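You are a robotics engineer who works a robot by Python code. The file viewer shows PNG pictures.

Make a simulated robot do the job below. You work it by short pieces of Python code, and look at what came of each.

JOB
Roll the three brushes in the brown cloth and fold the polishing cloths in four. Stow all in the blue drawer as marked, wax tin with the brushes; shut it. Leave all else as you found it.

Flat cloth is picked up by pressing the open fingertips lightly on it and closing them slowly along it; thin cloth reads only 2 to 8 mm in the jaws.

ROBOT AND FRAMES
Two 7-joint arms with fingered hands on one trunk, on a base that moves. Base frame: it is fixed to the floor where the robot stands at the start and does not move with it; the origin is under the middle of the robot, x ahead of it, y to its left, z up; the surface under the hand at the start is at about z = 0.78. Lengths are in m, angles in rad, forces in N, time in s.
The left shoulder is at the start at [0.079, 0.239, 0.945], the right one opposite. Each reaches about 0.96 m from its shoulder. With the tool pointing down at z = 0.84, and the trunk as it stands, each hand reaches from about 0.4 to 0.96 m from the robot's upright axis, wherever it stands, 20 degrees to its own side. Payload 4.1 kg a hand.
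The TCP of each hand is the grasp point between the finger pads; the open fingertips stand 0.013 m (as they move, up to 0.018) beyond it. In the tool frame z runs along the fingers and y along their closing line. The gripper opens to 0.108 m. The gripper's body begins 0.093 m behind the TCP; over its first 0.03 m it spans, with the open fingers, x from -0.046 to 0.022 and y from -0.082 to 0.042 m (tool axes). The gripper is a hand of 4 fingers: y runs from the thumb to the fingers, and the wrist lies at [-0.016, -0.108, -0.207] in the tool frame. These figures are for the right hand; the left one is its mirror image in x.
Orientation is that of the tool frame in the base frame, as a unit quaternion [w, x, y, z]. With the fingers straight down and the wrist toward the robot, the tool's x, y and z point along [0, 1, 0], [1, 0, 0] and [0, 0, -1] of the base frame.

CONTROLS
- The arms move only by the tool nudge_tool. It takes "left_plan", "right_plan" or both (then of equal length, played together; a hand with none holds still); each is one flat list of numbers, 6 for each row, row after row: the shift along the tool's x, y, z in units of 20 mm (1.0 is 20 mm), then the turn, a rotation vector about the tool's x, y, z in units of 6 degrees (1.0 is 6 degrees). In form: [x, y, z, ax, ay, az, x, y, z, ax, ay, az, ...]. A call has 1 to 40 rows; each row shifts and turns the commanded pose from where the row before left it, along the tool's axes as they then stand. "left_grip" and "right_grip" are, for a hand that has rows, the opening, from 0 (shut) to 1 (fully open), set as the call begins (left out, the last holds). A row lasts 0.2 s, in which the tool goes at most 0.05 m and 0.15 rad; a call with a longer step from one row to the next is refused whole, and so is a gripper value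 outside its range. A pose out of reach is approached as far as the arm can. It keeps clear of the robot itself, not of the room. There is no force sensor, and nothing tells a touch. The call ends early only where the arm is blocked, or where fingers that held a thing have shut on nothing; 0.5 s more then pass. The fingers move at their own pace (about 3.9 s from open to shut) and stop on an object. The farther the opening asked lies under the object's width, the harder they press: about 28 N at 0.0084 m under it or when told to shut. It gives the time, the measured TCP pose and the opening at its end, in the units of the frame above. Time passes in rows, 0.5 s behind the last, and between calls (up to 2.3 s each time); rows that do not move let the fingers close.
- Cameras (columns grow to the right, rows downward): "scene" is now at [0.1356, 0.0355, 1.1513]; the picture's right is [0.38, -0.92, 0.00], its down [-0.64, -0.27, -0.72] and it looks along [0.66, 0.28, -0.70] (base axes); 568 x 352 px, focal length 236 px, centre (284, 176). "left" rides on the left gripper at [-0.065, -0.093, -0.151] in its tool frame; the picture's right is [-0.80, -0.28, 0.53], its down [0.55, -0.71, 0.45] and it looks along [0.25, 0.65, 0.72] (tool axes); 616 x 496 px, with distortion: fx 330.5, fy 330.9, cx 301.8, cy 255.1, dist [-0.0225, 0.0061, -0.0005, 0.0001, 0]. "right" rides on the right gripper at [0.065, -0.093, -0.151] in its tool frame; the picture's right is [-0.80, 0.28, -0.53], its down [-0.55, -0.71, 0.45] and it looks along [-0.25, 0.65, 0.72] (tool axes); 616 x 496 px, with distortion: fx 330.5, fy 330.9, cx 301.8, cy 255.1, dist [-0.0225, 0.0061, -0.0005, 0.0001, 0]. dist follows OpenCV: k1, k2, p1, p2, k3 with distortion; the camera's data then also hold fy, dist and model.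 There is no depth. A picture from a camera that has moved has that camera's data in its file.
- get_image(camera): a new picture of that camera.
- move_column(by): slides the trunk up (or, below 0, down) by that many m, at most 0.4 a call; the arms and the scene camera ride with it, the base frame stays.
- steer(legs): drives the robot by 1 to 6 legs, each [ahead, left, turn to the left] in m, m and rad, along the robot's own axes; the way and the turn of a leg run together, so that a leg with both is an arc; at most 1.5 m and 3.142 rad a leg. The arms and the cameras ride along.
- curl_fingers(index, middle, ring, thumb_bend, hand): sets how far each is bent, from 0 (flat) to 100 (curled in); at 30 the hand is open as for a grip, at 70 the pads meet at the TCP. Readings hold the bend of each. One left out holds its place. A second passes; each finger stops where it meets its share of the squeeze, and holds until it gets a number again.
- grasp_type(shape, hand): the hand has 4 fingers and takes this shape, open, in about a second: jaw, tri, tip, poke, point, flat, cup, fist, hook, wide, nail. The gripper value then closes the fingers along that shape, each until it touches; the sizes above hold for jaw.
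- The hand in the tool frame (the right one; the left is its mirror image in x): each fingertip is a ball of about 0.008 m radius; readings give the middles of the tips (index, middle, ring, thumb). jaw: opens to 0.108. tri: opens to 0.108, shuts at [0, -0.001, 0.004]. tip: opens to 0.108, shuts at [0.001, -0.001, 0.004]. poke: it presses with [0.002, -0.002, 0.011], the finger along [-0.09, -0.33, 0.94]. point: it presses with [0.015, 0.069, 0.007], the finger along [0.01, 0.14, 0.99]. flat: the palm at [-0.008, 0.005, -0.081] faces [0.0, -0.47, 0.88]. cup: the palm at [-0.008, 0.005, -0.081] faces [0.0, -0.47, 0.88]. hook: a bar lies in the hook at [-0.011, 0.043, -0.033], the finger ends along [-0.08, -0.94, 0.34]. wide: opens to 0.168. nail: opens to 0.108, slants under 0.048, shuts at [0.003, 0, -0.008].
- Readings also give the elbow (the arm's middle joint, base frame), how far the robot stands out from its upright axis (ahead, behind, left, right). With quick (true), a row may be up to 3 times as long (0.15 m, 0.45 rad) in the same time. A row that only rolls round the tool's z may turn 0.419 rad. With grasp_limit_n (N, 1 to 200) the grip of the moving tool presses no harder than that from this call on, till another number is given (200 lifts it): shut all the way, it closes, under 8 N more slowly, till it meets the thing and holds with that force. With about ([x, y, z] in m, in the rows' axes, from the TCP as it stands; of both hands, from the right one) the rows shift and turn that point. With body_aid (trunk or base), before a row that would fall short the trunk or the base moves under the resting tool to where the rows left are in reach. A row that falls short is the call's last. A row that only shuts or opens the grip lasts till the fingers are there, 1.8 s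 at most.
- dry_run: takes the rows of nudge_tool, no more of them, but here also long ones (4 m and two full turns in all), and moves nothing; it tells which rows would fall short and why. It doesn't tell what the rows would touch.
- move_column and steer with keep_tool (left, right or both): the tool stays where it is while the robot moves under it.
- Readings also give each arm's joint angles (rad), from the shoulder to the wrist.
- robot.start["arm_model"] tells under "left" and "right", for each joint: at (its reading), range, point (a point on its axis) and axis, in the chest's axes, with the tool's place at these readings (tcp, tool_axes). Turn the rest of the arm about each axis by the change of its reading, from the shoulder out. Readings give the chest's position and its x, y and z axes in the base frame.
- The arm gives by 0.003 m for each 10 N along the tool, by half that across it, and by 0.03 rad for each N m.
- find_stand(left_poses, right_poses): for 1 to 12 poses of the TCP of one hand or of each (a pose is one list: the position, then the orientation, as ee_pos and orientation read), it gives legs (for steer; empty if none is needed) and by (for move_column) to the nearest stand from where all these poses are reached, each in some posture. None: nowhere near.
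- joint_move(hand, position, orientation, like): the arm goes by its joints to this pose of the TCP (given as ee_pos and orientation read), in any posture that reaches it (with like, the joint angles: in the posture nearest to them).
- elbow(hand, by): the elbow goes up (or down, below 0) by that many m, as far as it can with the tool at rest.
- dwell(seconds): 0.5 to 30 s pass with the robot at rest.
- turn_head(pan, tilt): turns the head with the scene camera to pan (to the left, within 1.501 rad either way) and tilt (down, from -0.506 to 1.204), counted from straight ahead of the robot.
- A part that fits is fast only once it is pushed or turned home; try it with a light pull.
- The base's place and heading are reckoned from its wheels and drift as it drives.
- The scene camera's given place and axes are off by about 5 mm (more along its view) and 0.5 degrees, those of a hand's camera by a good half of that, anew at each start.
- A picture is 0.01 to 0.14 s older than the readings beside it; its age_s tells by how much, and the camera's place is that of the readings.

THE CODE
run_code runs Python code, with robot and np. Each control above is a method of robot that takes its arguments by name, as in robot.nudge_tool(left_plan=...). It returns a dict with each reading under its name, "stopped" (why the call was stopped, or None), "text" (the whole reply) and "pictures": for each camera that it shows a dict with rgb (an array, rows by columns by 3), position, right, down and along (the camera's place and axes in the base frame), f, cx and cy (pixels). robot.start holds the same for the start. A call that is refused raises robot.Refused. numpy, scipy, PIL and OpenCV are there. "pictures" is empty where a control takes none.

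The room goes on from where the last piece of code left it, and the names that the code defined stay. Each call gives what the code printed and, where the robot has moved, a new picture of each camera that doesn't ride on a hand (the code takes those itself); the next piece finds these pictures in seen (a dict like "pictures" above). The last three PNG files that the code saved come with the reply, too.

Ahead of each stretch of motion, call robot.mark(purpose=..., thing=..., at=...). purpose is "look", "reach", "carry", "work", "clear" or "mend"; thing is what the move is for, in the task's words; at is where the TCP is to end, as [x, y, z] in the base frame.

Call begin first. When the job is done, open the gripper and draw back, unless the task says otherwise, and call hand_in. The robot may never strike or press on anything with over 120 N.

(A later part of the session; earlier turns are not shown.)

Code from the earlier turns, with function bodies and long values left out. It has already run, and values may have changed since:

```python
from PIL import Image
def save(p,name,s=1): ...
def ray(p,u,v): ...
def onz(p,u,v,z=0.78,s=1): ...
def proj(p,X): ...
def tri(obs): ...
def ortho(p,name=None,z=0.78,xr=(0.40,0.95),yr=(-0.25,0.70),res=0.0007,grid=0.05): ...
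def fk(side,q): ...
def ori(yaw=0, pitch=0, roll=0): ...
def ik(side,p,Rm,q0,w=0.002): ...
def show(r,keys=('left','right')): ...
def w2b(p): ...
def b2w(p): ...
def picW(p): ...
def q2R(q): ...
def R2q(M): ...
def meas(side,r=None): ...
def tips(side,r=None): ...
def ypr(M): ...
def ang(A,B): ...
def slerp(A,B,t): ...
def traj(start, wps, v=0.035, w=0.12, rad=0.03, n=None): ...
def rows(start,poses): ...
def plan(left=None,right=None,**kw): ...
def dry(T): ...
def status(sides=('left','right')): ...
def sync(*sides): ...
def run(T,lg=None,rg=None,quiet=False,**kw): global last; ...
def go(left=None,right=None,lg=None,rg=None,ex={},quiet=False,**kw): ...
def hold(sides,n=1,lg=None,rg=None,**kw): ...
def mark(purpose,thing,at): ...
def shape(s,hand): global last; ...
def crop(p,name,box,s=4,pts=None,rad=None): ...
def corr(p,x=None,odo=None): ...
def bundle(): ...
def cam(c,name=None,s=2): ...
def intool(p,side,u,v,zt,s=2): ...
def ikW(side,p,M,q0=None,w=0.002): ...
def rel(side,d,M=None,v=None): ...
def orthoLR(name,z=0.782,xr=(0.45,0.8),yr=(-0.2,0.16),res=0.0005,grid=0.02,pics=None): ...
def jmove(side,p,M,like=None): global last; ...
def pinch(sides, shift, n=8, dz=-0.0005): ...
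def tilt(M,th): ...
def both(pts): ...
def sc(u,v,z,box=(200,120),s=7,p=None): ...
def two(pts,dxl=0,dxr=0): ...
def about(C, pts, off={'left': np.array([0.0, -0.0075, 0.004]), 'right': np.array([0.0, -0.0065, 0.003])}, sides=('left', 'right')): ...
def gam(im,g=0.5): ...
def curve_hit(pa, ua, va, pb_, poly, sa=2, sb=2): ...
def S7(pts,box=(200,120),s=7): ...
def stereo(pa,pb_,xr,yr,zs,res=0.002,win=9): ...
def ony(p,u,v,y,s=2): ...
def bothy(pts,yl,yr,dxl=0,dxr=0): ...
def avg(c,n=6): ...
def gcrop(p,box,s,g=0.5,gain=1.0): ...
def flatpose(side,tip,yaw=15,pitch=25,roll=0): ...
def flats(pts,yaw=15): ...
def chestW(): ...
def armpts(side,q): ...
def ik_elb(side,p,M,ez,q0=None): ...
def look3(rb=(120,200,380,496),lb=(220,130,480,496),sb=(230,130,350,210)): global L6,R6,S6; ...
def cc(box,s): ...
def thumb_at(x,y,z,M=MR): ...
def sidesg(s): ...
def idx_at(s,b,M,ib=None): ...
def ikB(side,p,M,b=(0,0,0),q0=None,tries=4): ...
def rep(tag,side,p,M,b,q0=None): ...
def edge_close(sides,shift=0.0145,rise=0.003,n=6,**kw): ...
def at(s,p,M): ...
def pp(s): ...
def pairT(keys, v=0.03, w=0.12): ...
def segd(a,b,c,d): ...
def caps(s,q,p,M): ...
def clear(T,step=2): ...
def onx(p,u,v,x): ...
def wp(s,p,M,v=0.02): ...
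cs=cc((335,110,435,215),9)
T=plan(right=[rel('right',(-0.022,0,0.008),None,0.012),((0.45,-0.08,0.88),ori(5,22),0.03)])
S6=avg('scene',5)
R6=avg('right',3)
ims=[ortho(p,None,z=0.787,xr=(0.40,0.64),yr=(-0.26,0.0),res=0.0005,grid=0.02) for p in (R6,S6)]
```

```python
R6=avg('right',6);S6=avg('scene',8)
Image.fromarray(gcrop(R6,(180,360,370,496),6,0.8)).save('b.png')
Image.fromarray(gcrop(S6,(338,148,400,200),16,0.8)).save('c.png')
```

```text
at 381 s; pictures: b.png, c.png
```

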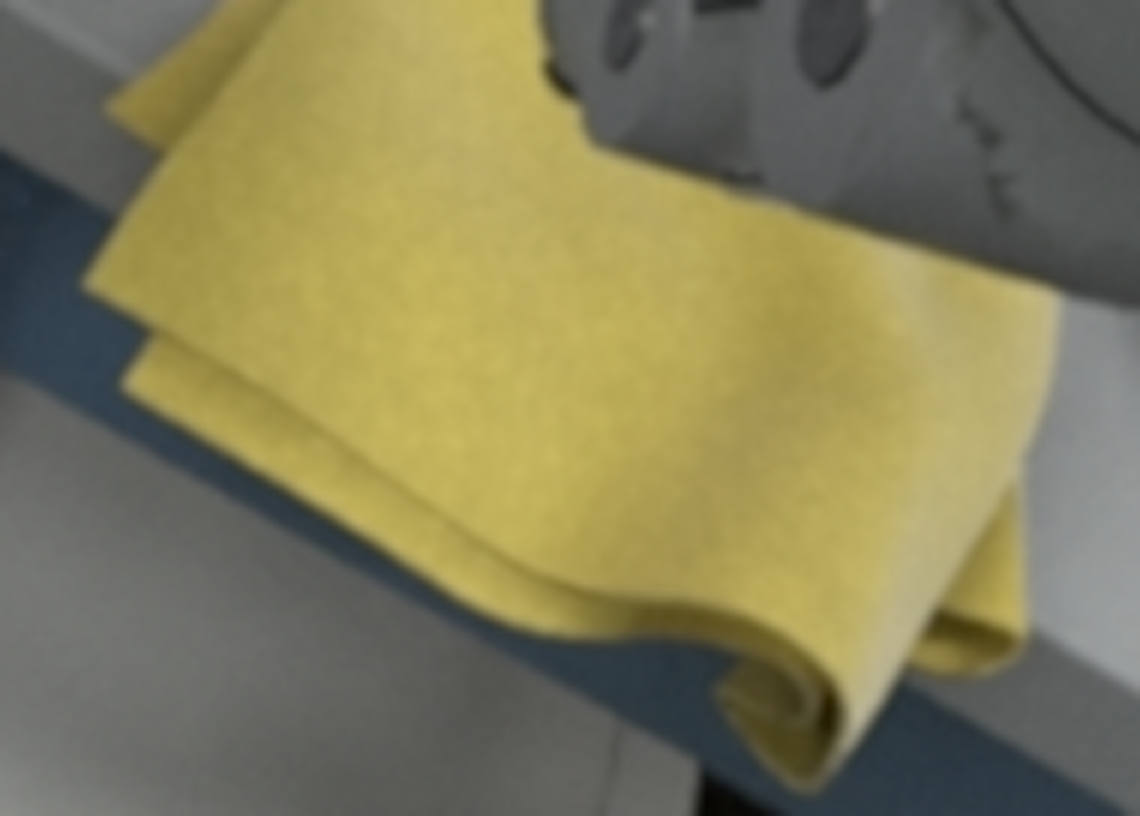

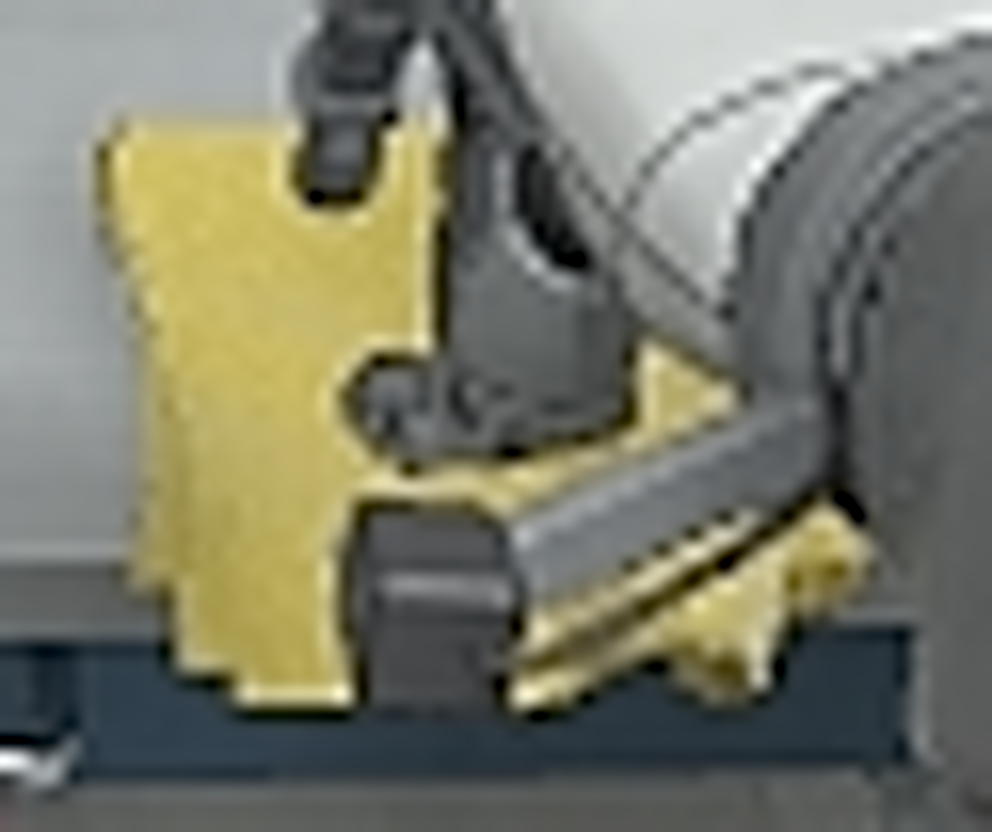

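```python
cb=cc((180,360,370,496),6);cs=cc((338,148,400,200),16)
for n,a,b in [('bottom',(135,585),(105,108)),('T',(178,668),(80,288)),('U',(235,702),(120,385)),('tube top',(740,695),(810,790)),('tube low',(868,555),(1025,640))]:
    print(n,tri([(S6,*cs(*a),1),(R6,*cb(*b),1)]))
print([onz(R6,*cb(*uv),0.778).round(3) for uv in [(350,445),(520,570),(600,595),(400,560),(520,630)]])
M5=ori(0,42)
T=plan(right=[(at('right',(0.425,-0.115,0.80),M5),M5,0.025),(at('right',(0.433,-0.120,0.778),M5),M5,0.012),(at('right',(0.449,-0.121,0.779),M5),M5,0.008)],rad=0.012)
dry(T)
```

```text
bottom (array([ 0.4629, -0.061 ,  0.7794]), [0.0002, 0.0002])
T (array([ 0.4518, -0.0699,  0.7668]), [0.0008, 0.0008])
U (array([ 0.4429, -0.0785,  0.7683]), [0.0005, 0.0005])
tube top (array([ 0.4251, -0.1593,  0.7932]), [0.0003, 0.0003])
tube low (array([ 0.4597, -0.1942,  0.7884]), [0.0005, 0.0005])
[array([ 0.443, -0.103,  0.778]), array([ 0.441, -0.128,  0.778]), array([ 0.443, -0.138,  0.778]), array([ 0.435, -0.113,  0.778]), array([ 0.435, -0.129,  0.778])]
DRY 8 rows: every row is in reach
right fingertips at the last pose, as now bent (base frame): [[0.56, 0.118, 0.794], [0.506, 0.105, 0.819], [0.499, 0.086, 0.823], [0.529, 0.114, 0.768]]
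at 381 s; pictures: scene
```

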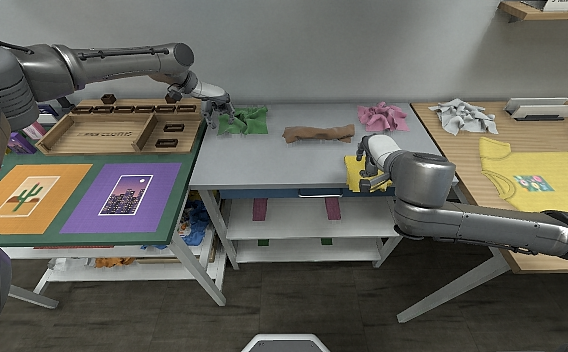

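```python
M5=ori(0,50)
mark('mend','yellow polishing cloth',at('right',(0.452,-0.118,0.787),M5))
T=plan(right=[(at('right',(0.425,-0.11,0.81),ori(1,44)),ori(1,44),0.025),(at('right',(0.432,-0.118,0.777),M5),M5,0.014),(at('right',(0.461,-0.118,0.778),M5),M5,0.01)],rad=0.012)
dry(T);run(T,rg=0.42);print(tips('right').round(4))
R6=avg('right',3);Image.fromarray(gcrop(R6,(170,220,400,440),5,0.7)).save('b.png')
```

```text
DRY 9 rows: every row is in reach
right fingertips at the last pose, as now bent (base frame): [[0.57, 0.122, 0.796], [0.513, 0.108, 0.813], [0.505, 0.089, 0.815], [0.543, 0.118, 0.765]]
t 383.4 stopped None chest z 1.1227
  right [ 0.4581 -0.1206  0.7828] [-0.5 50.   0.2] err mm [-1.4 -1.1 -0.4] deg 0.4 w 0.0448 tip bend [53.0, 93.0, 95.0, 55.0] tipz [0.8031 0.8126 0.8163 0.7574] q [ 0.22  0.97 -1.04  2.01 -1.02 -1.06  1.9 ] elb [ 0.05 -0.41  0.9 ]
[[ 0.4805 -0.1208  0.8031]
 [ 0.4158 -0.1294  0.8126]
 [ 0.407  -0.1475  0.8163]
 [ 0.4404 -0.1235  0.7574]]
at 383 s; pictures: scene, b.png
```

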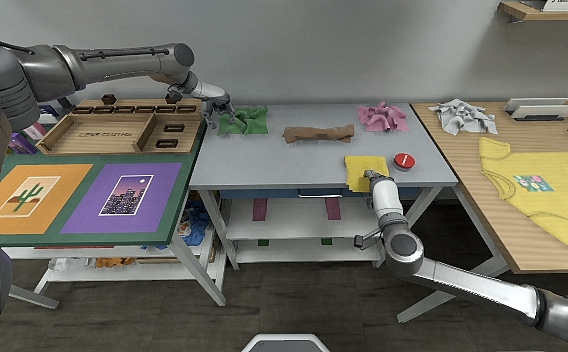

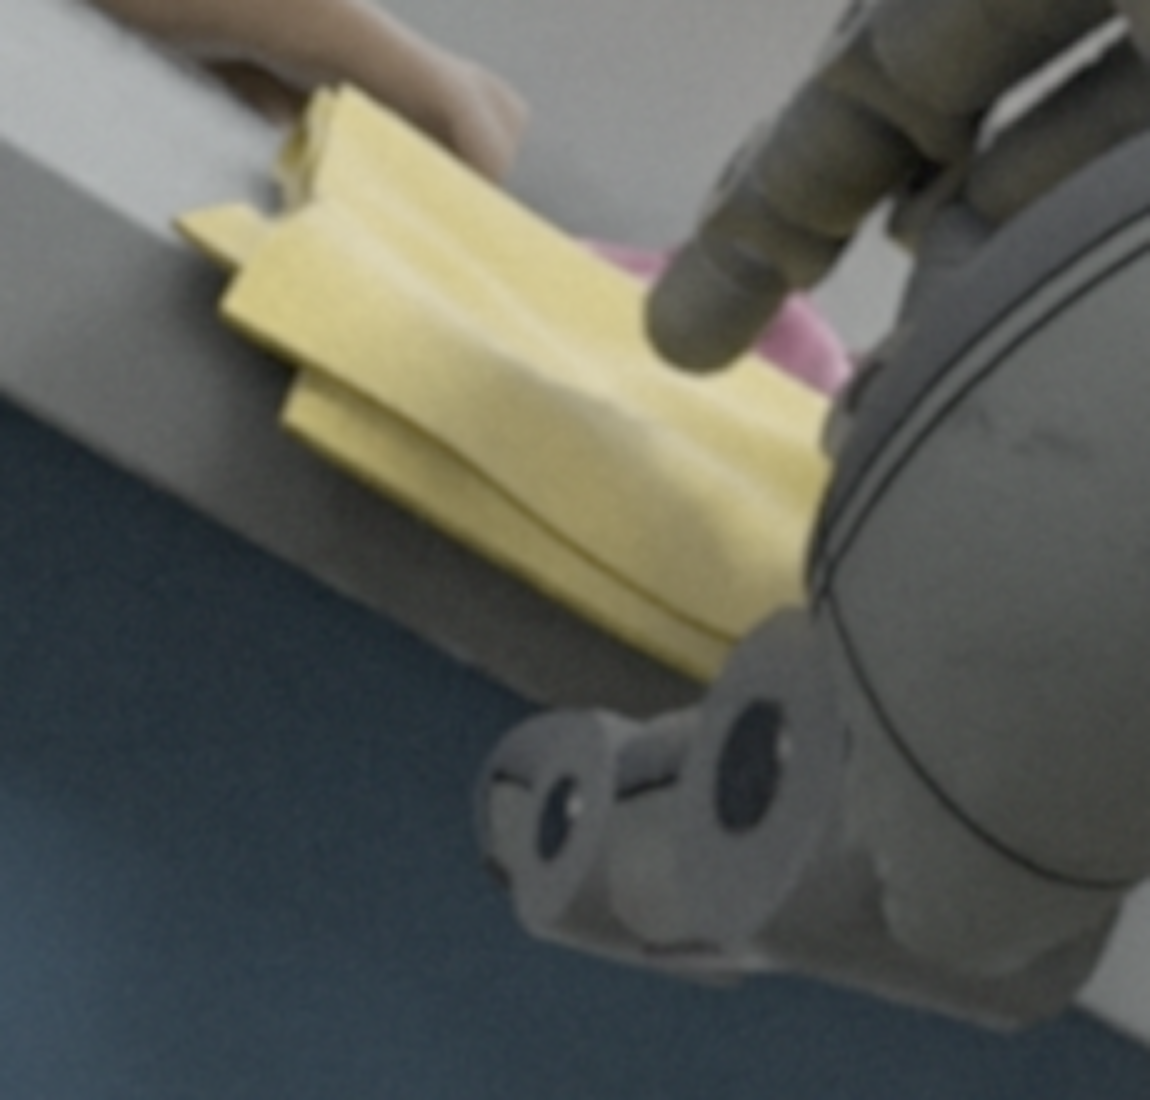

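```python
c2=cc((170,220,400,440),5)
for n,a,b in [('bottom',(135,585),(172,220)),('T',(178,668),(220,308)),('U',(235,702),(280,422)),('crease L',(120,125),(343,88))]:
    print(n,tri([(S6,*cs(*a),1),(R6,*c2(*b),1)]))
```

```text
bottom (array([ 0.4621, -0.0609,  0.7802]), [0.0002, 0.0002])
T (array([ 0.4444, -0.0673,  0.7778]), [0.0014, 0.0014])
U (array([ 0.4401, -0.0776,  0.7727]), [0.0009, 0.0009])
crease L (array([ 0.567 , -0.0744,  0.7979]), [0.0011, 0.0011])
at 383 s; pictures: none, as the robot has not moved
```

```python
T=plan(right=[wp('right',(0.4555,-0.118,0.7875),M5,0.004)],n=8);T['right']+=[T['right'][-1]]*3
run(T,rg=0);print(tips('right').round(4))
mark('mend','yellow polishing cloth',at('right',(0.478,-0.122,0.803),ori(0,14)))
T=plan(right=[wp('right',(0.462,-0.119,0.808),ori(0,42),0.008),wp('right',(0.492,-0.122,0.835),ori(0,26),0.012),wp('right',(0.479,-0.122,0.803),ori(0,14),0.010)],rad=0.012)
dry(T);run(T)
R6=avg('right',3);S6=avg('scene',4)
save(dict(R6,rgb=R6['rgb'].astype(np.uint8)),'R.png',1.5)
Image.fromarray(gcrop(S6,(338,148,400,200),16,0.8)).save('c.png')
```

```text
t 386.1 stopped None chest z 1.1227
  right [ 0.4521 -0.1205  0.7927] [-0.5 50.   0.2] err mm [-1.9 -1.   0. ] deg 0.4 w 0.0 tip bend [66.0, 93.0, 95.0, 70.0] tipz [0.7936 0.8225 0.8262 0.7803] q [ 0.22  0.98 -1.03  2.05 -1.   -1.07  1.87] elb [ 0.05 -0.41  0.9 ]
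[[ 0.4595 -0.118   0.7936]
 [ 0.4098 -0.1293  0.8225]
 [ 0.4009 -0.1474  0.8262]
 [ 0.4496 -0.1194  0.7803]]
DRY 9 rows: every row is in reach
right fingertips at the last pose, as now bent (base frame): [[0.581, 0.12, 0.805], [0.559, 0.108, 0.859], [0.555, 0.089, 0.866], [0.566, 0.118, 0.802]]
t 388.4 stopped None chest z 1.1223
  right [ 0.4792 -0.1243  0.8085] [-0.2 13.7  0.2] err mm [-1.7 -0.8  0.4] deg 0.3 w 0.0 tip bend [67.0, 100.0, 100.0, 70.0] tipz [0.8049 0.8693 0.8762 0.802 ] q [ 0.59  1.12 -1.05  2.27  0.14 -1.23  1.43] elb [ 0.14 -0.43  0.99]
at 389 s; pictures: scene, R.png, c.png
```

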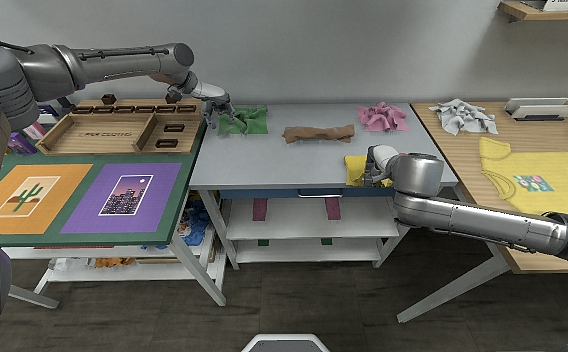

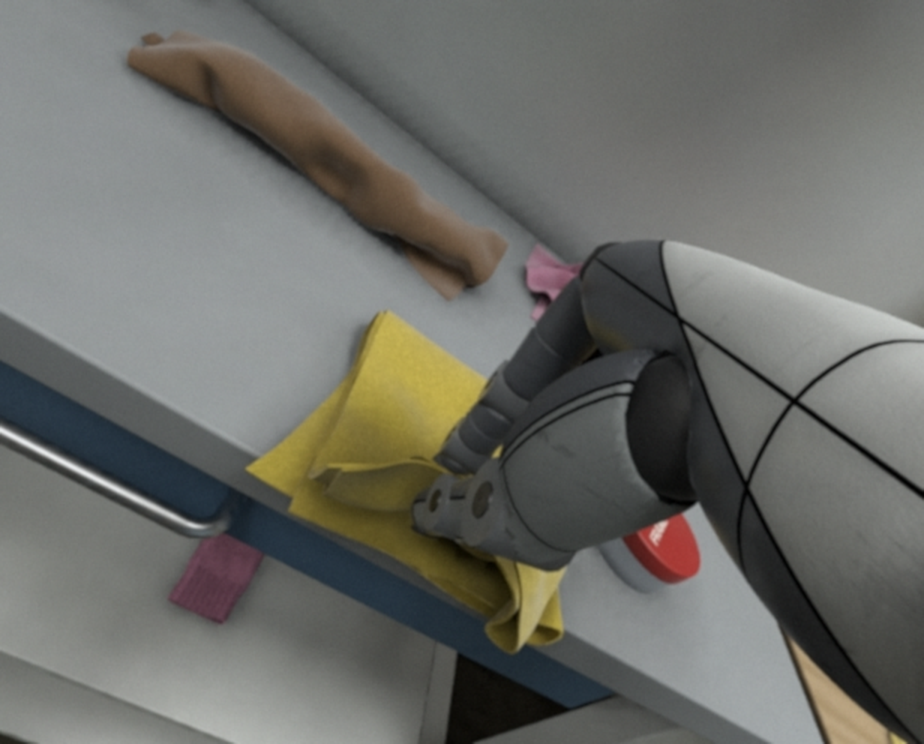

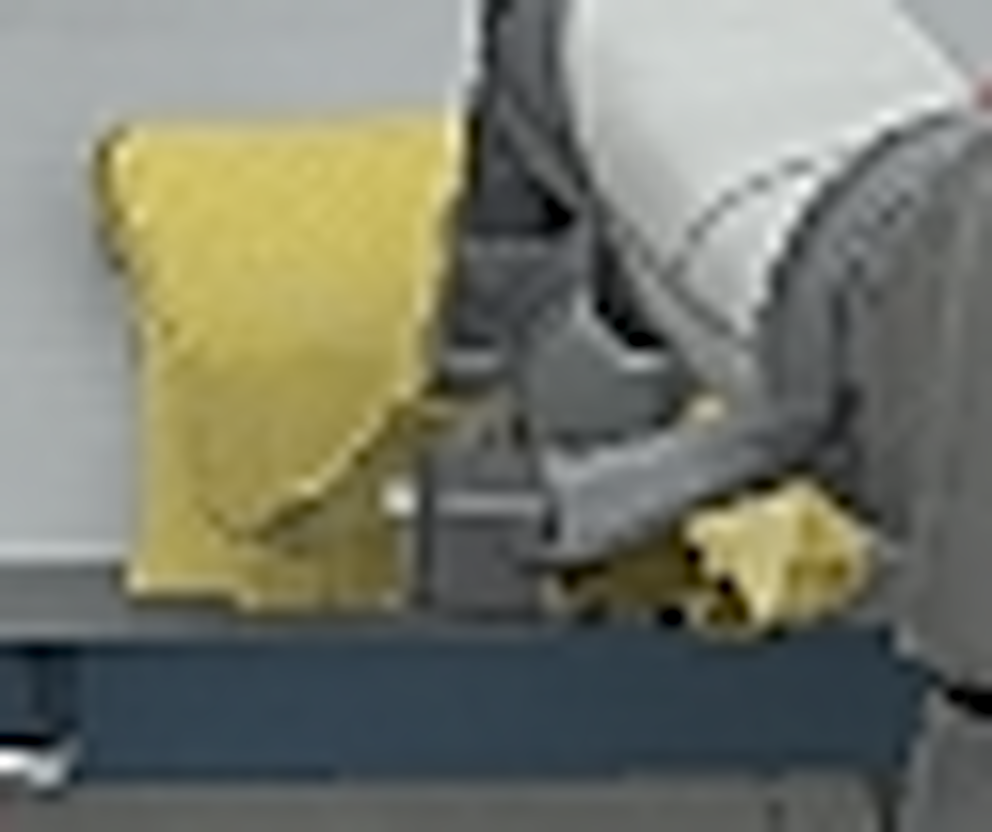

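```python
T=plan(right=[wp('right',(0.51,-0.123,0.848),ori(0,14),0.02),wp('right',(0.565,-0.125,0.882),ori(0,10),0.02),wp('right',(0.602,-0.126,0.882),ori(0,8),0.018),wp('right',(0.56,-0.127,0.858),ori(0,10),0.016),wp('right',(0.505,-0.127,0.825),ori(0,14),0.016),wp('right',(0.478,-0.126,0.803),ori(0,16),0.010)],rad=0.012)
dry(T);run(T)
R6=avg('right',3);S6=avg('scene',4)
save(dict(R6,rgb=R6['rgb'].astype(np.uint8)),'R.png',1.5)
Image.fromarray(gcrop(S6,(338,148,400,200),16,0.8)).save('c.png')
```

```text
DRY 18 rows: every row is in reach
right fingertips at the last pose, as now bent (base frame): [[0.581, 0.116, 0.805], [0.556, 0.103, 0.868], [0.553, 0.085, 0.875], [0.566, 0.114, 0.802]]
t 392.8 stopped None chest z 1.1227
  right [ 0.4781 -0.1283  0.8085] [-0.3 15.9  0.1] err mm [-1.5 -0.8  0.3] deg 0.3 w 0.0 tip bend [67.0, 100.0, 100.0, 70.0] tipz [0.805  0.8686 0.8754 0.8016] q [ 0.56  1.12 -1.05  2.27  0.08 -1.22  1.45] elb [ 0.13 -0.43  0.98]
at 393 s; pictures: scene, R.png, c.png
```

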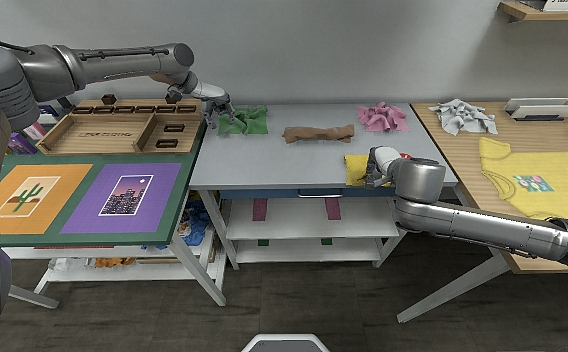

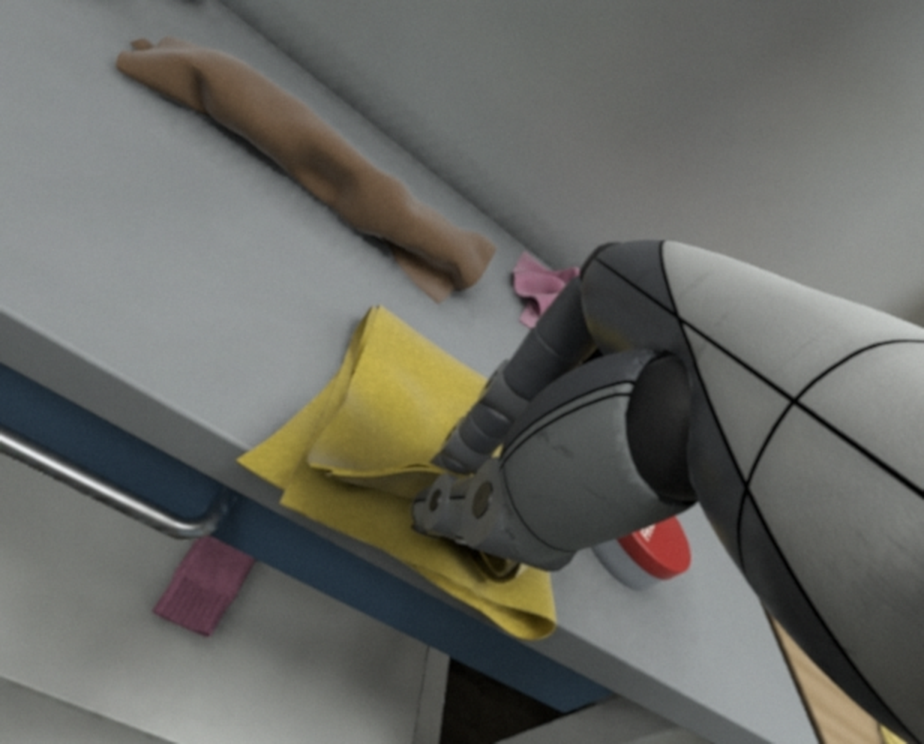

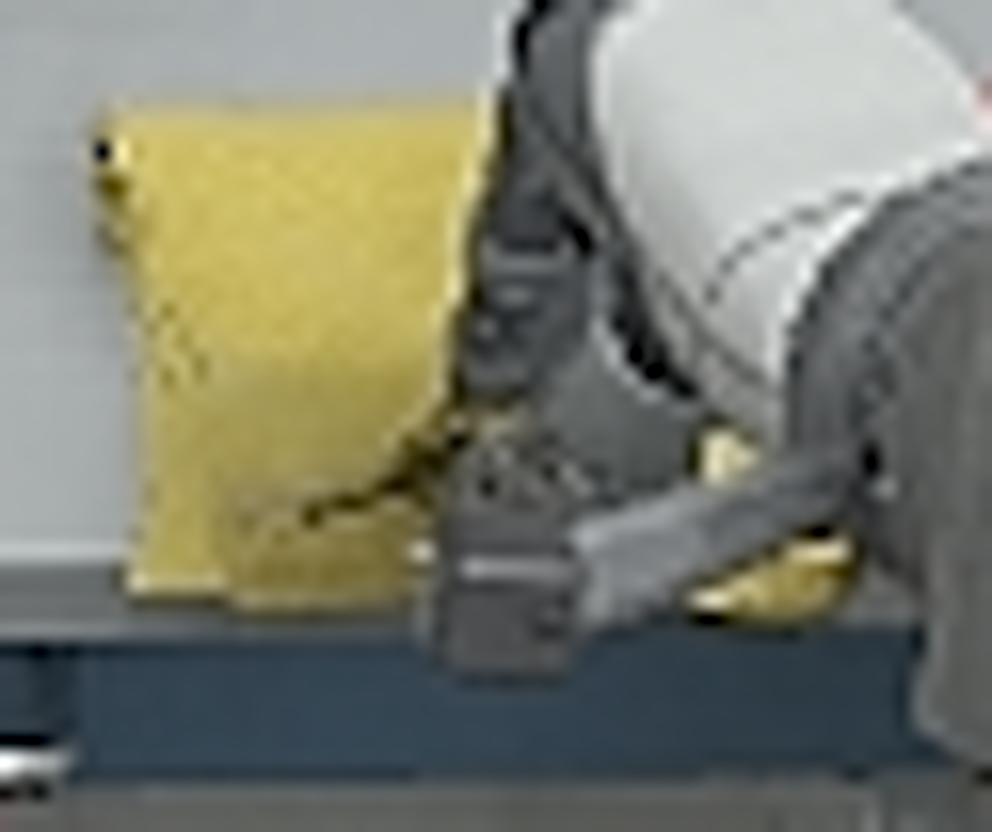

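```python
mark('clear','yellow polishing cloth',(0.50,-0.03,0.89))
T=plan(right=[rel('right',(-0.002,0,0.006))],n=6);run(T,rg=0.3,quiet=True)
T=plan(right=[rel('right',(-0.006,0,0.03),None,0.012),((0.49,-0.04,0.90),ori(8,12),0.03)]);run(T,rg=0.25)
S6=avg('scene',5);R6=avg('right',3)
Image.fromarray(gcrop(S6,(338,148,400,200),16,0.8)).save('c.png')
save(dict(R6,rgb=R6['rgb'].astype(np.uint8)),'R.png',1.5)
```

```text
t 396.4 stopped None chest z 1.1218
  right [ 0.4887 -0.0404  0.9006] [ 7.6 12.1 -0.2] err mm [-1.3 -0.4  0.6] deg 0.5 w 0.0259 tip bend [59.0, 93.0, 95.0, 60.0] tipz [0.9004 0.9496 0.957  0.893 ] q [ 0.87  1.02 -1.03  2.36  0.42 -1.42  1.33] elb [ 0.22 -0.39  1.02]
at 396 s; pictures: scene, c.png, R.png
```

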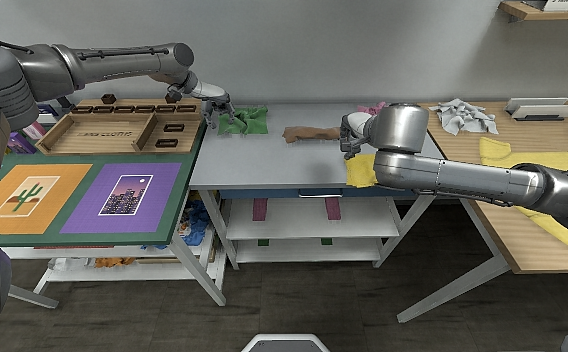

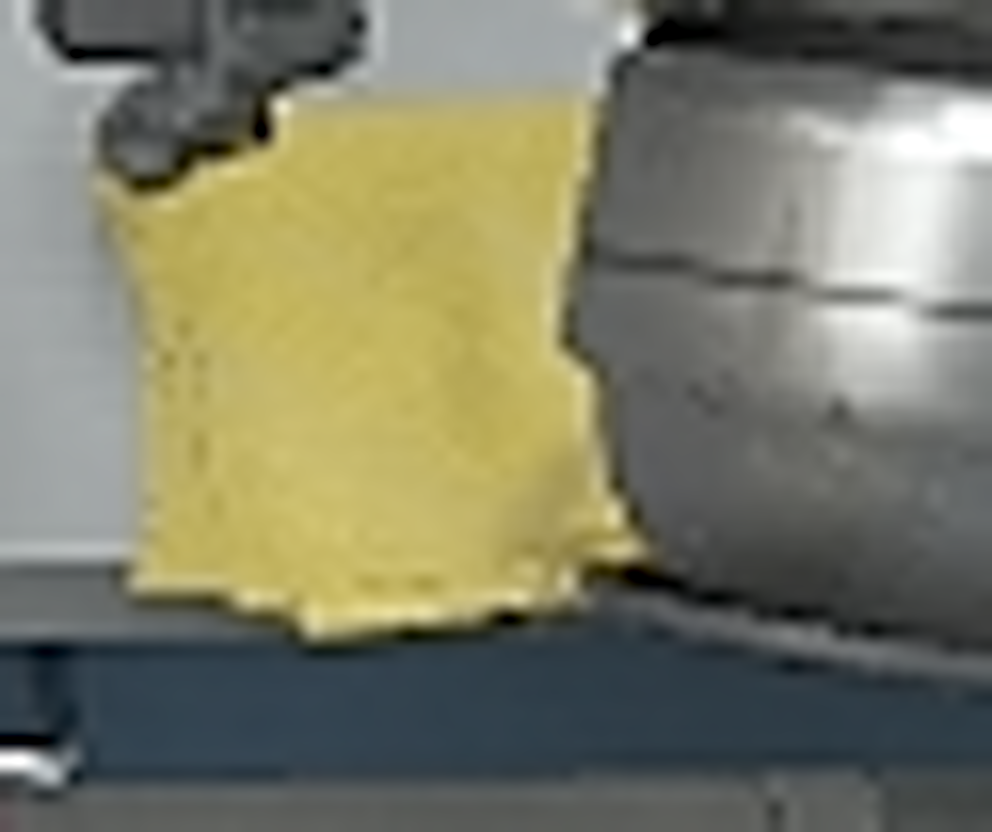

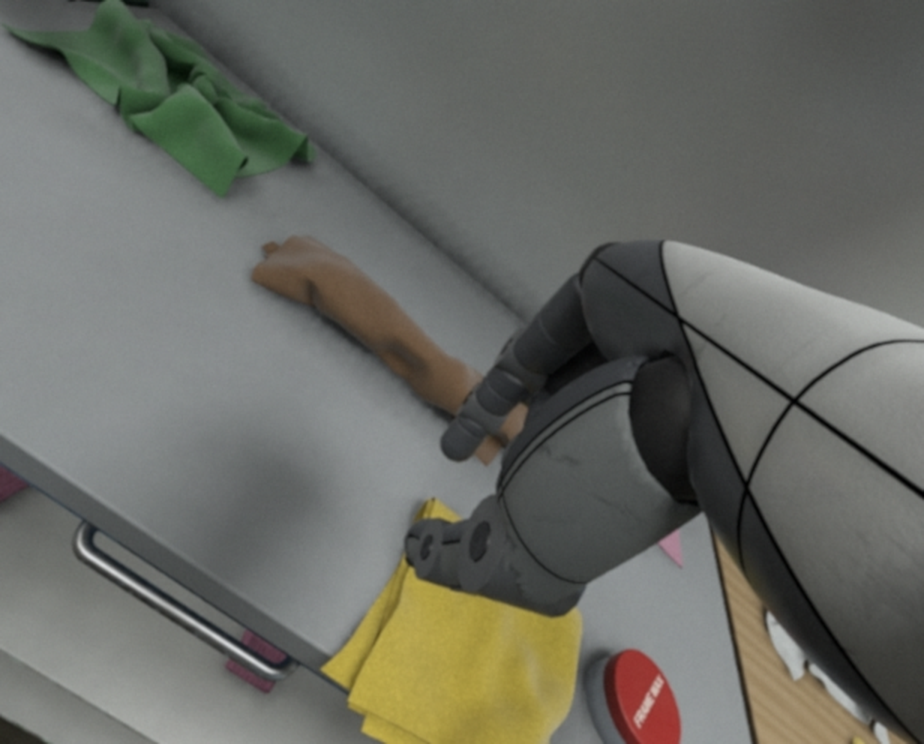

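```python
L6=avg('left',5)
ims=[ortho(p,None,z=0.783,xr=(0.64,0.90),yr=(0.14,0.42),res=0.0005,grid=0.02) for p in (L6,R6,S6)]
Image.fromarray(np.hstack(ims)).save('o.png')
Image.fromarray(gcrop(L6,(140,170,360,440),4,0.7)).save('a.png')
Image.fromarray(gcrop(R6,(0,0,230,150),5,0.7)).save('b.png')
```

```text
at 396 s; pictures: o.png, a.png, b.png
```

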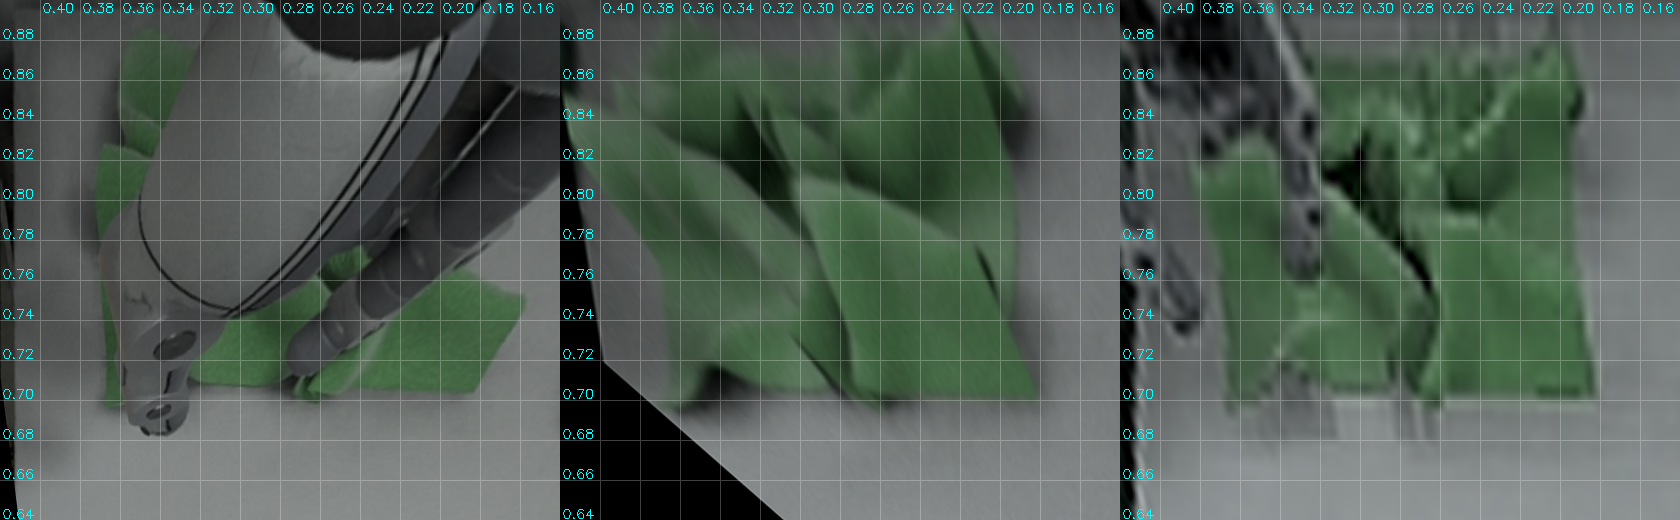

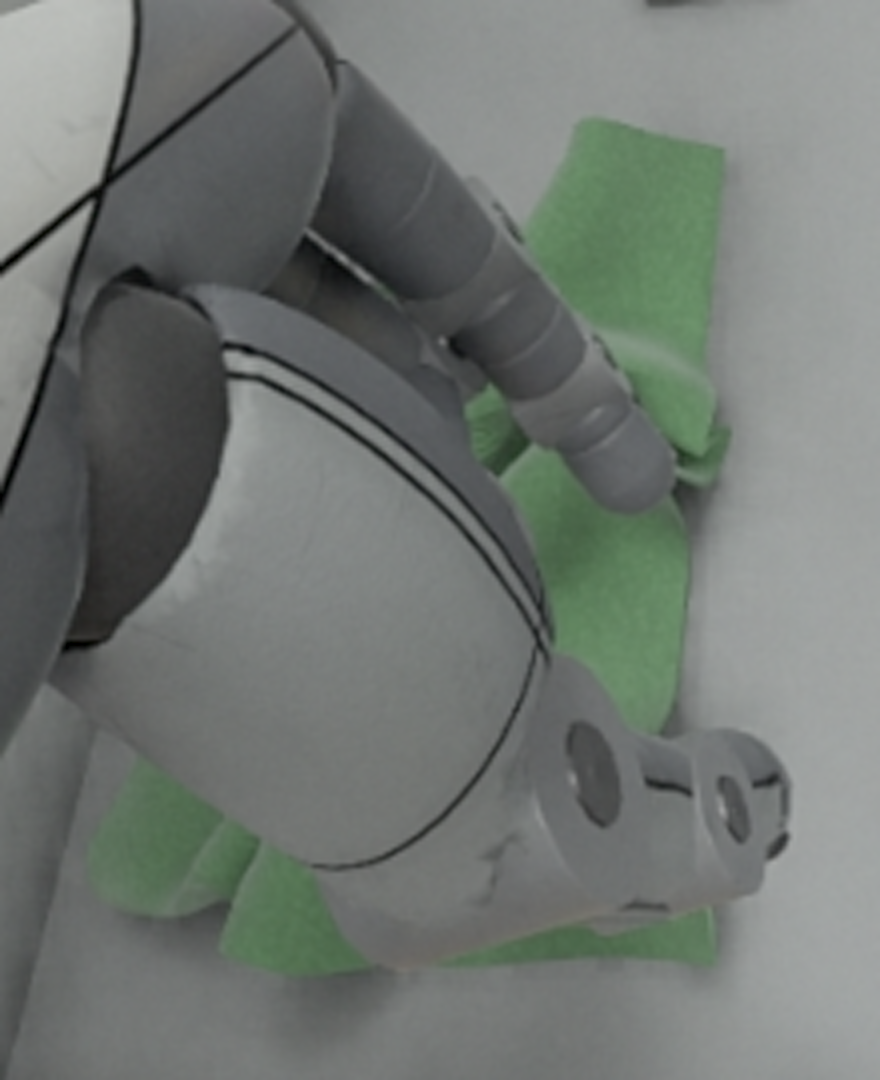

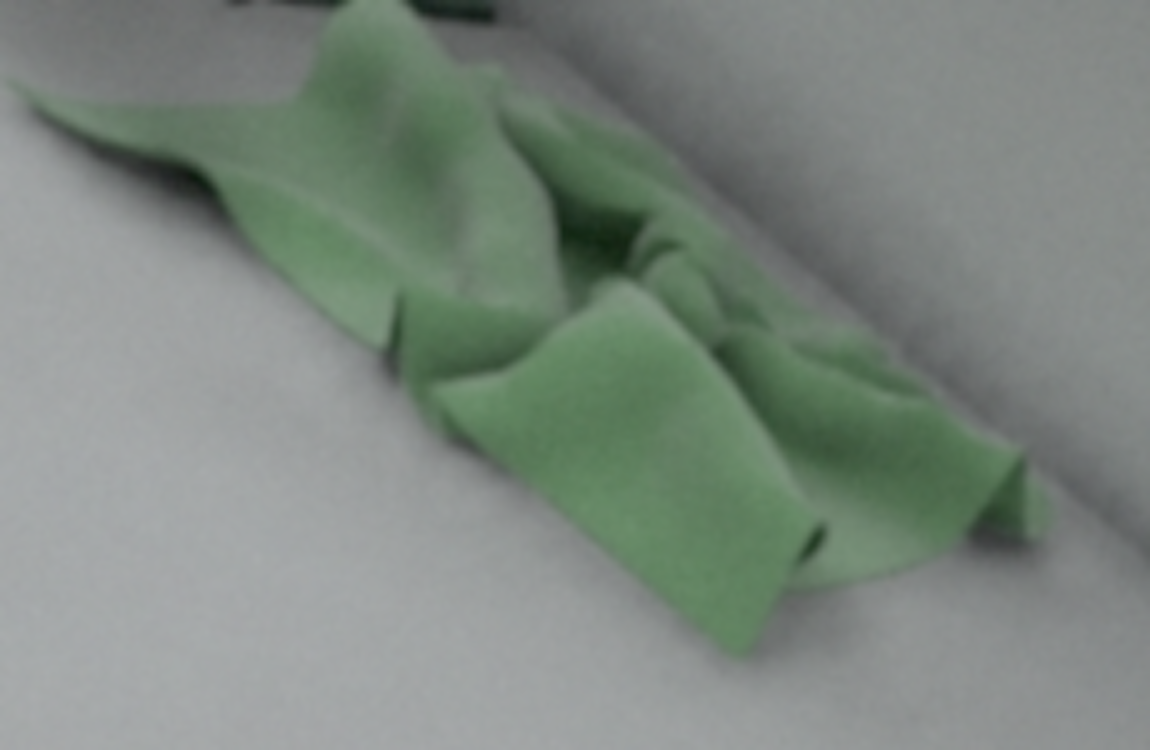

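```python
i30={'right':np.array([0.0,0.0242,0.0045]),'left':np.array([0.0,0.0238,0.0042])}
def ix(s,b,M,v=0.03): return (idx_at(s,b,M,i30[s]),M,v)
Ml=ori(-12,-4);Mr=ori(26,-4)
T=plan(left=[ix('left',(0.722,0.351,0.825),Ml)],right=[ix('right',(0.66,0.13,0.875),ori(20,2)),ix('right',(0.727,0.199,0.825),Mr)],rad=0.04)
dry(T)
T2={s:T[s]+[(T[s][-1][0]+[0.006,0,-0.038],T[s][-1][1])] for s in T};dry(T2)
```

```text
DRY 11 rows: every row is in reach
left fingertips at the last pose, as now bent (base frame): [[0.784, 0.61, 0.825], [0.758, 0.624, 0.882], [0.758, 0.641, 0.891], [0.731, 0.619, 0.829]]
right fingertips at the last pose, as now bent (base frame): [[0.793, 0.457, 0.825], [0.779, 0.439, 0.883], [0.785, 0.422, 0.892], [0.756, 0.435, 0.83]]
DRY 12 rows: every row is in reach
left fingertips at the last pose, as now bent (base frame): [[0.79, 0.611, 0.787], [0.764, 0.624, 0.844], [0.764, 0.641, 0.853], [0.737, 0.62, 0.791]]
right fingertips at the last pose, as now bent (base frame): [[0.799, 0.458, 0.787], [0.785, 0.439, 0.845], [0.791, 0.422, 0.854], [0.762, 0.435, 0.792]]
at 396 s; pictures: scene
```

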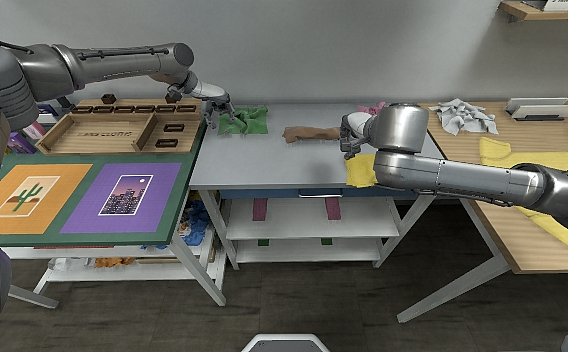

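```python
mark('reach','green polishing cloth',T['right'][-1][0])
run(T,lg=0.30,rg=0.30)
print(tips('left')[[0,3]].round(4),tips('right')[[0,3]].round(4))
L6=avg('left',4);R6=avg('right',4);S6=avg('scene',4)
orthoLR('o.png',z=0.783,xr=(0.64,0.84),yr=(0.14,0.42),res=0.0004)
save(dict(L6,rgb=L6['rgb'].astype(np.uint8)),'L.png',1.5)
Image.fromarray(gcrop(S6,(338,148,400,200),16,0.8)).save('c.png')
```

```text
t 399.3 stopped None chest z 1.1222
  left [0.7028 0.3549 0.8307] [-12.3  -4.1  -0. ] err mm [ 3.7 -1.  -0.1] deg 0.3 w 0.0291 tip bend [57.0, 93.0, 95.0, 59.0] tipz [0.8234 0.8813 0.8904 0.8297] q [ 1.89  0.6  -2.58  1.38  1.88 -0.13  0.84] elb [0.34 0.42 1.26]
  right [0.7067 0.1875 0.8314] [25.8 -4.1  0.2] err mm [ 1.1 -1.1  0.2] deg 0.3 w 0.031 tip bend [57.0, 93.0, 95.0, 58.0] tipz [0.8241 0.8825 0.891  0.8305] q [ 1.35  0.24 -1.18  0.96  1.02 -1.02  0.59] elb [ 0.36 -0.08  1.06]
[[0.7259 0.3502 0.8234]
 [0.6796 0.3619 0.8297]] [[0.7284 0.1978 0.8241]
 [0.6847 0.1751 0.8305]]
at 399 s; pictures: scene, o.png, L.png, c.png
```

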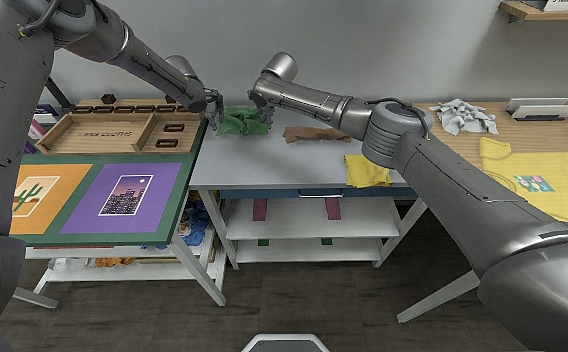

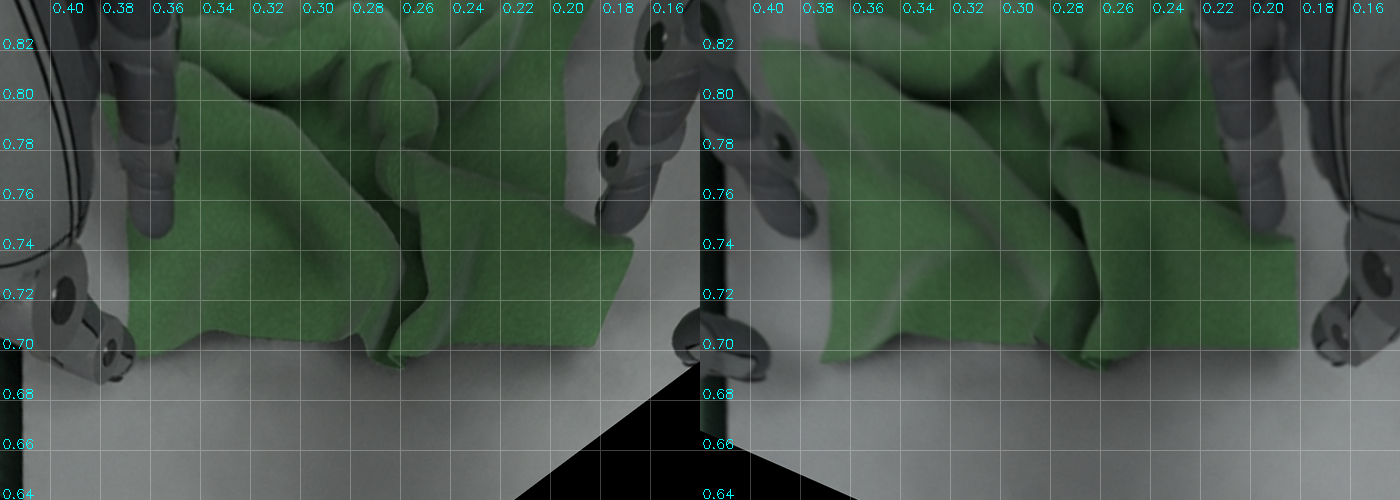

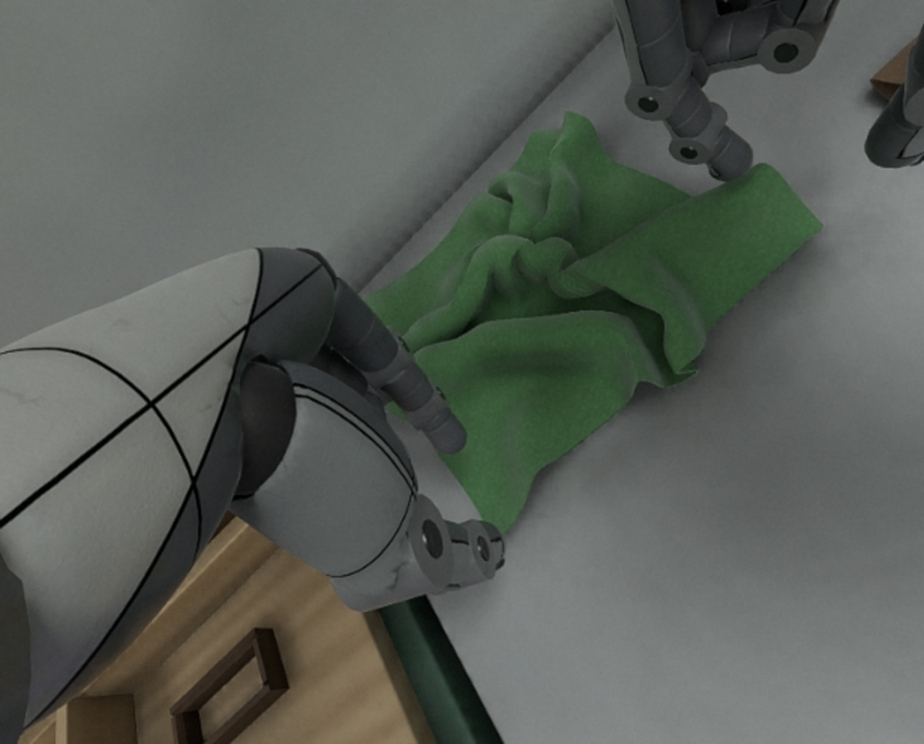

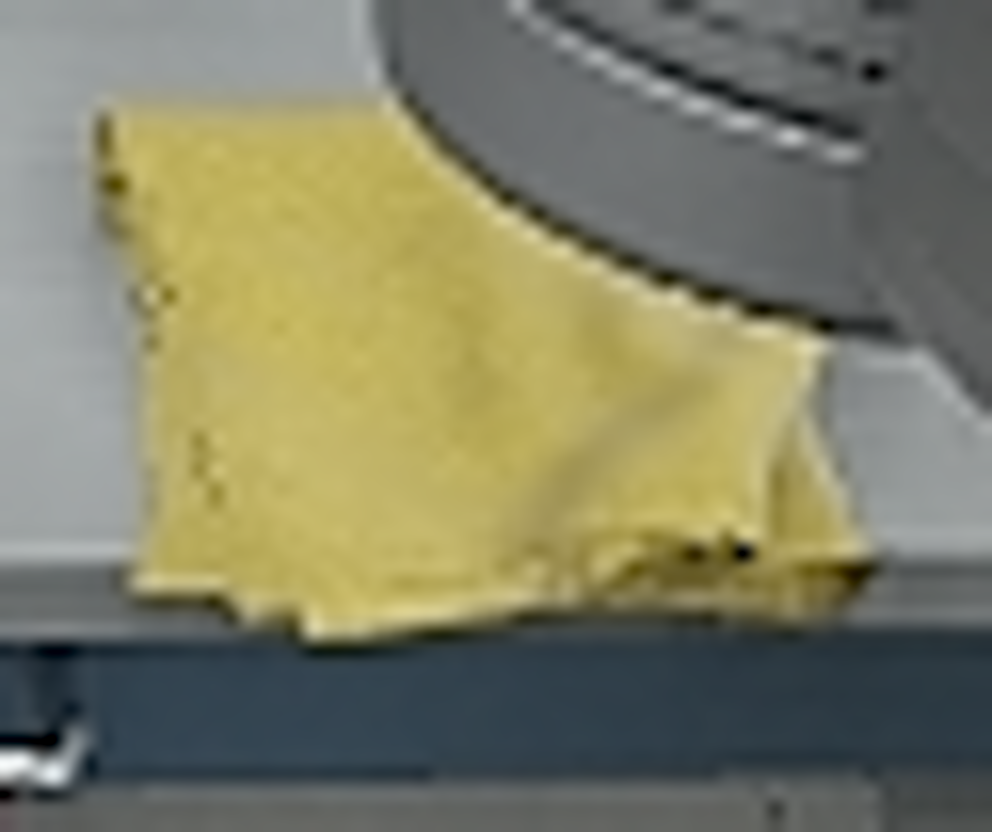

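```python
sync('left','right')
ZP=0.7868
T=plan(left=[ix('left',(0.726,0.355,0.805),Ml,0.012),ix('left',(0.726,0.355,ZP),Ml,0.006)],right=[ix('right',(0.716,0.199,0.815),Mr,0.012),ix('right',(0.716,0.199,ZP),Mr,0.007)],rad=0.005)
mark('reach','green polishing cloth',T['right'][-1][0]);run(T)
print(tips('left')[[0,3]].round(4),tips('right')[[0,3]].round(4))
T=plan(left=[ix('left',(0.70,0.355,ZP),Ml,0.009),ix('left',(0.64,0.352,ZP),ori(-10,-4),0.016)],right=[ix('right',(0.695,0.195,ZP),Mr,0.009),ix('right',(0.64,0.17,ZP),ori(24,-4),0.016)])
mark('work','green polishing cloth',T['right'][-1][0]);run(T)
print(tips('left')[[0,3]].round(4),tips('right')[[0,3]].round(4))
L6=avg('left',3);R6=avg('right',3)
orthoLR('o.png',z=0.783,xr=(0.58,0.84),yr=(0.12,0.42),res=0.0004)
```

```text
t 401.0 stopped None chest z 1.1227
  left [0.7041 0.3599 0.7951] [-11.9  -3.6   0.1] err mm [1.  0.  2.5] deg 0.5 w 0.0294 tip bend [58.0, 93.0, 95.0, 59.0] tipz [0.7895 0.8458 0.8548 0.7939] q [ 1.76  0.66 -2.49  1.35  1.42 -0.15  1.19] elb [0.35 0.45 1.23]
  right [0.6944 0.1896 0.7956] [25.7 -3.8  0.1] err mm [-0.2  1.1  2.6] deg 0.4 w 0.0314 tip bend [57.0, 93.0, 95.0, 58.0] tipz [0.7891 0.8468 0.8552 0.7945] q [ 1.29  0.24 -1.2   0.99  0.95 -0.98  0.64] elb [ 0.35 -0.09  1.03]
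[[0.7255 0.3546 0.7895]
 [0.6809 0.3667 0.7939]] [[0.716  0.1999 0.7891]
 [0.6723 0.1772 0.7945]]
t 402.9 stopped None chest z 1.1216
  left [0.6165 0.3552 0.7949] [-10.2  -3.4   0.2] err mm [-0.4 -0.8  2.3] deg 0.6 w 0.031 tip bend [58.0, 93.0, 95.0, 59.0] tipz [0.7895 0.8456 0.8546 0.7933] q [ 1.62  0.97 -2.14  1.73  0.81 -0.51  1.52] elb [0.3  0.56 1.21]
  right [0.6183 0.1606 0.7955] [23.9 -3.7 -0.2] err mm [0.  0.3 2.5] deg 0.3 w 0.033 tip bend [58.0, 93.0, 95.0, 58.0] tipz [0.79   0.8466 0.8553 0.7944] q [ 1.17  0.44 -1.22  1.48  0.78 -1.14  0.92] elb [ 0.34 -0.17  1.01]
[[0.6394 0.351  0.7895]
 [0.592  0.362  0.7933]] [[0.6393 0.171  0.79  ]
 [0.5959 0.1489 0.7944]]
at 403 s; pictures: scene, o.png
```

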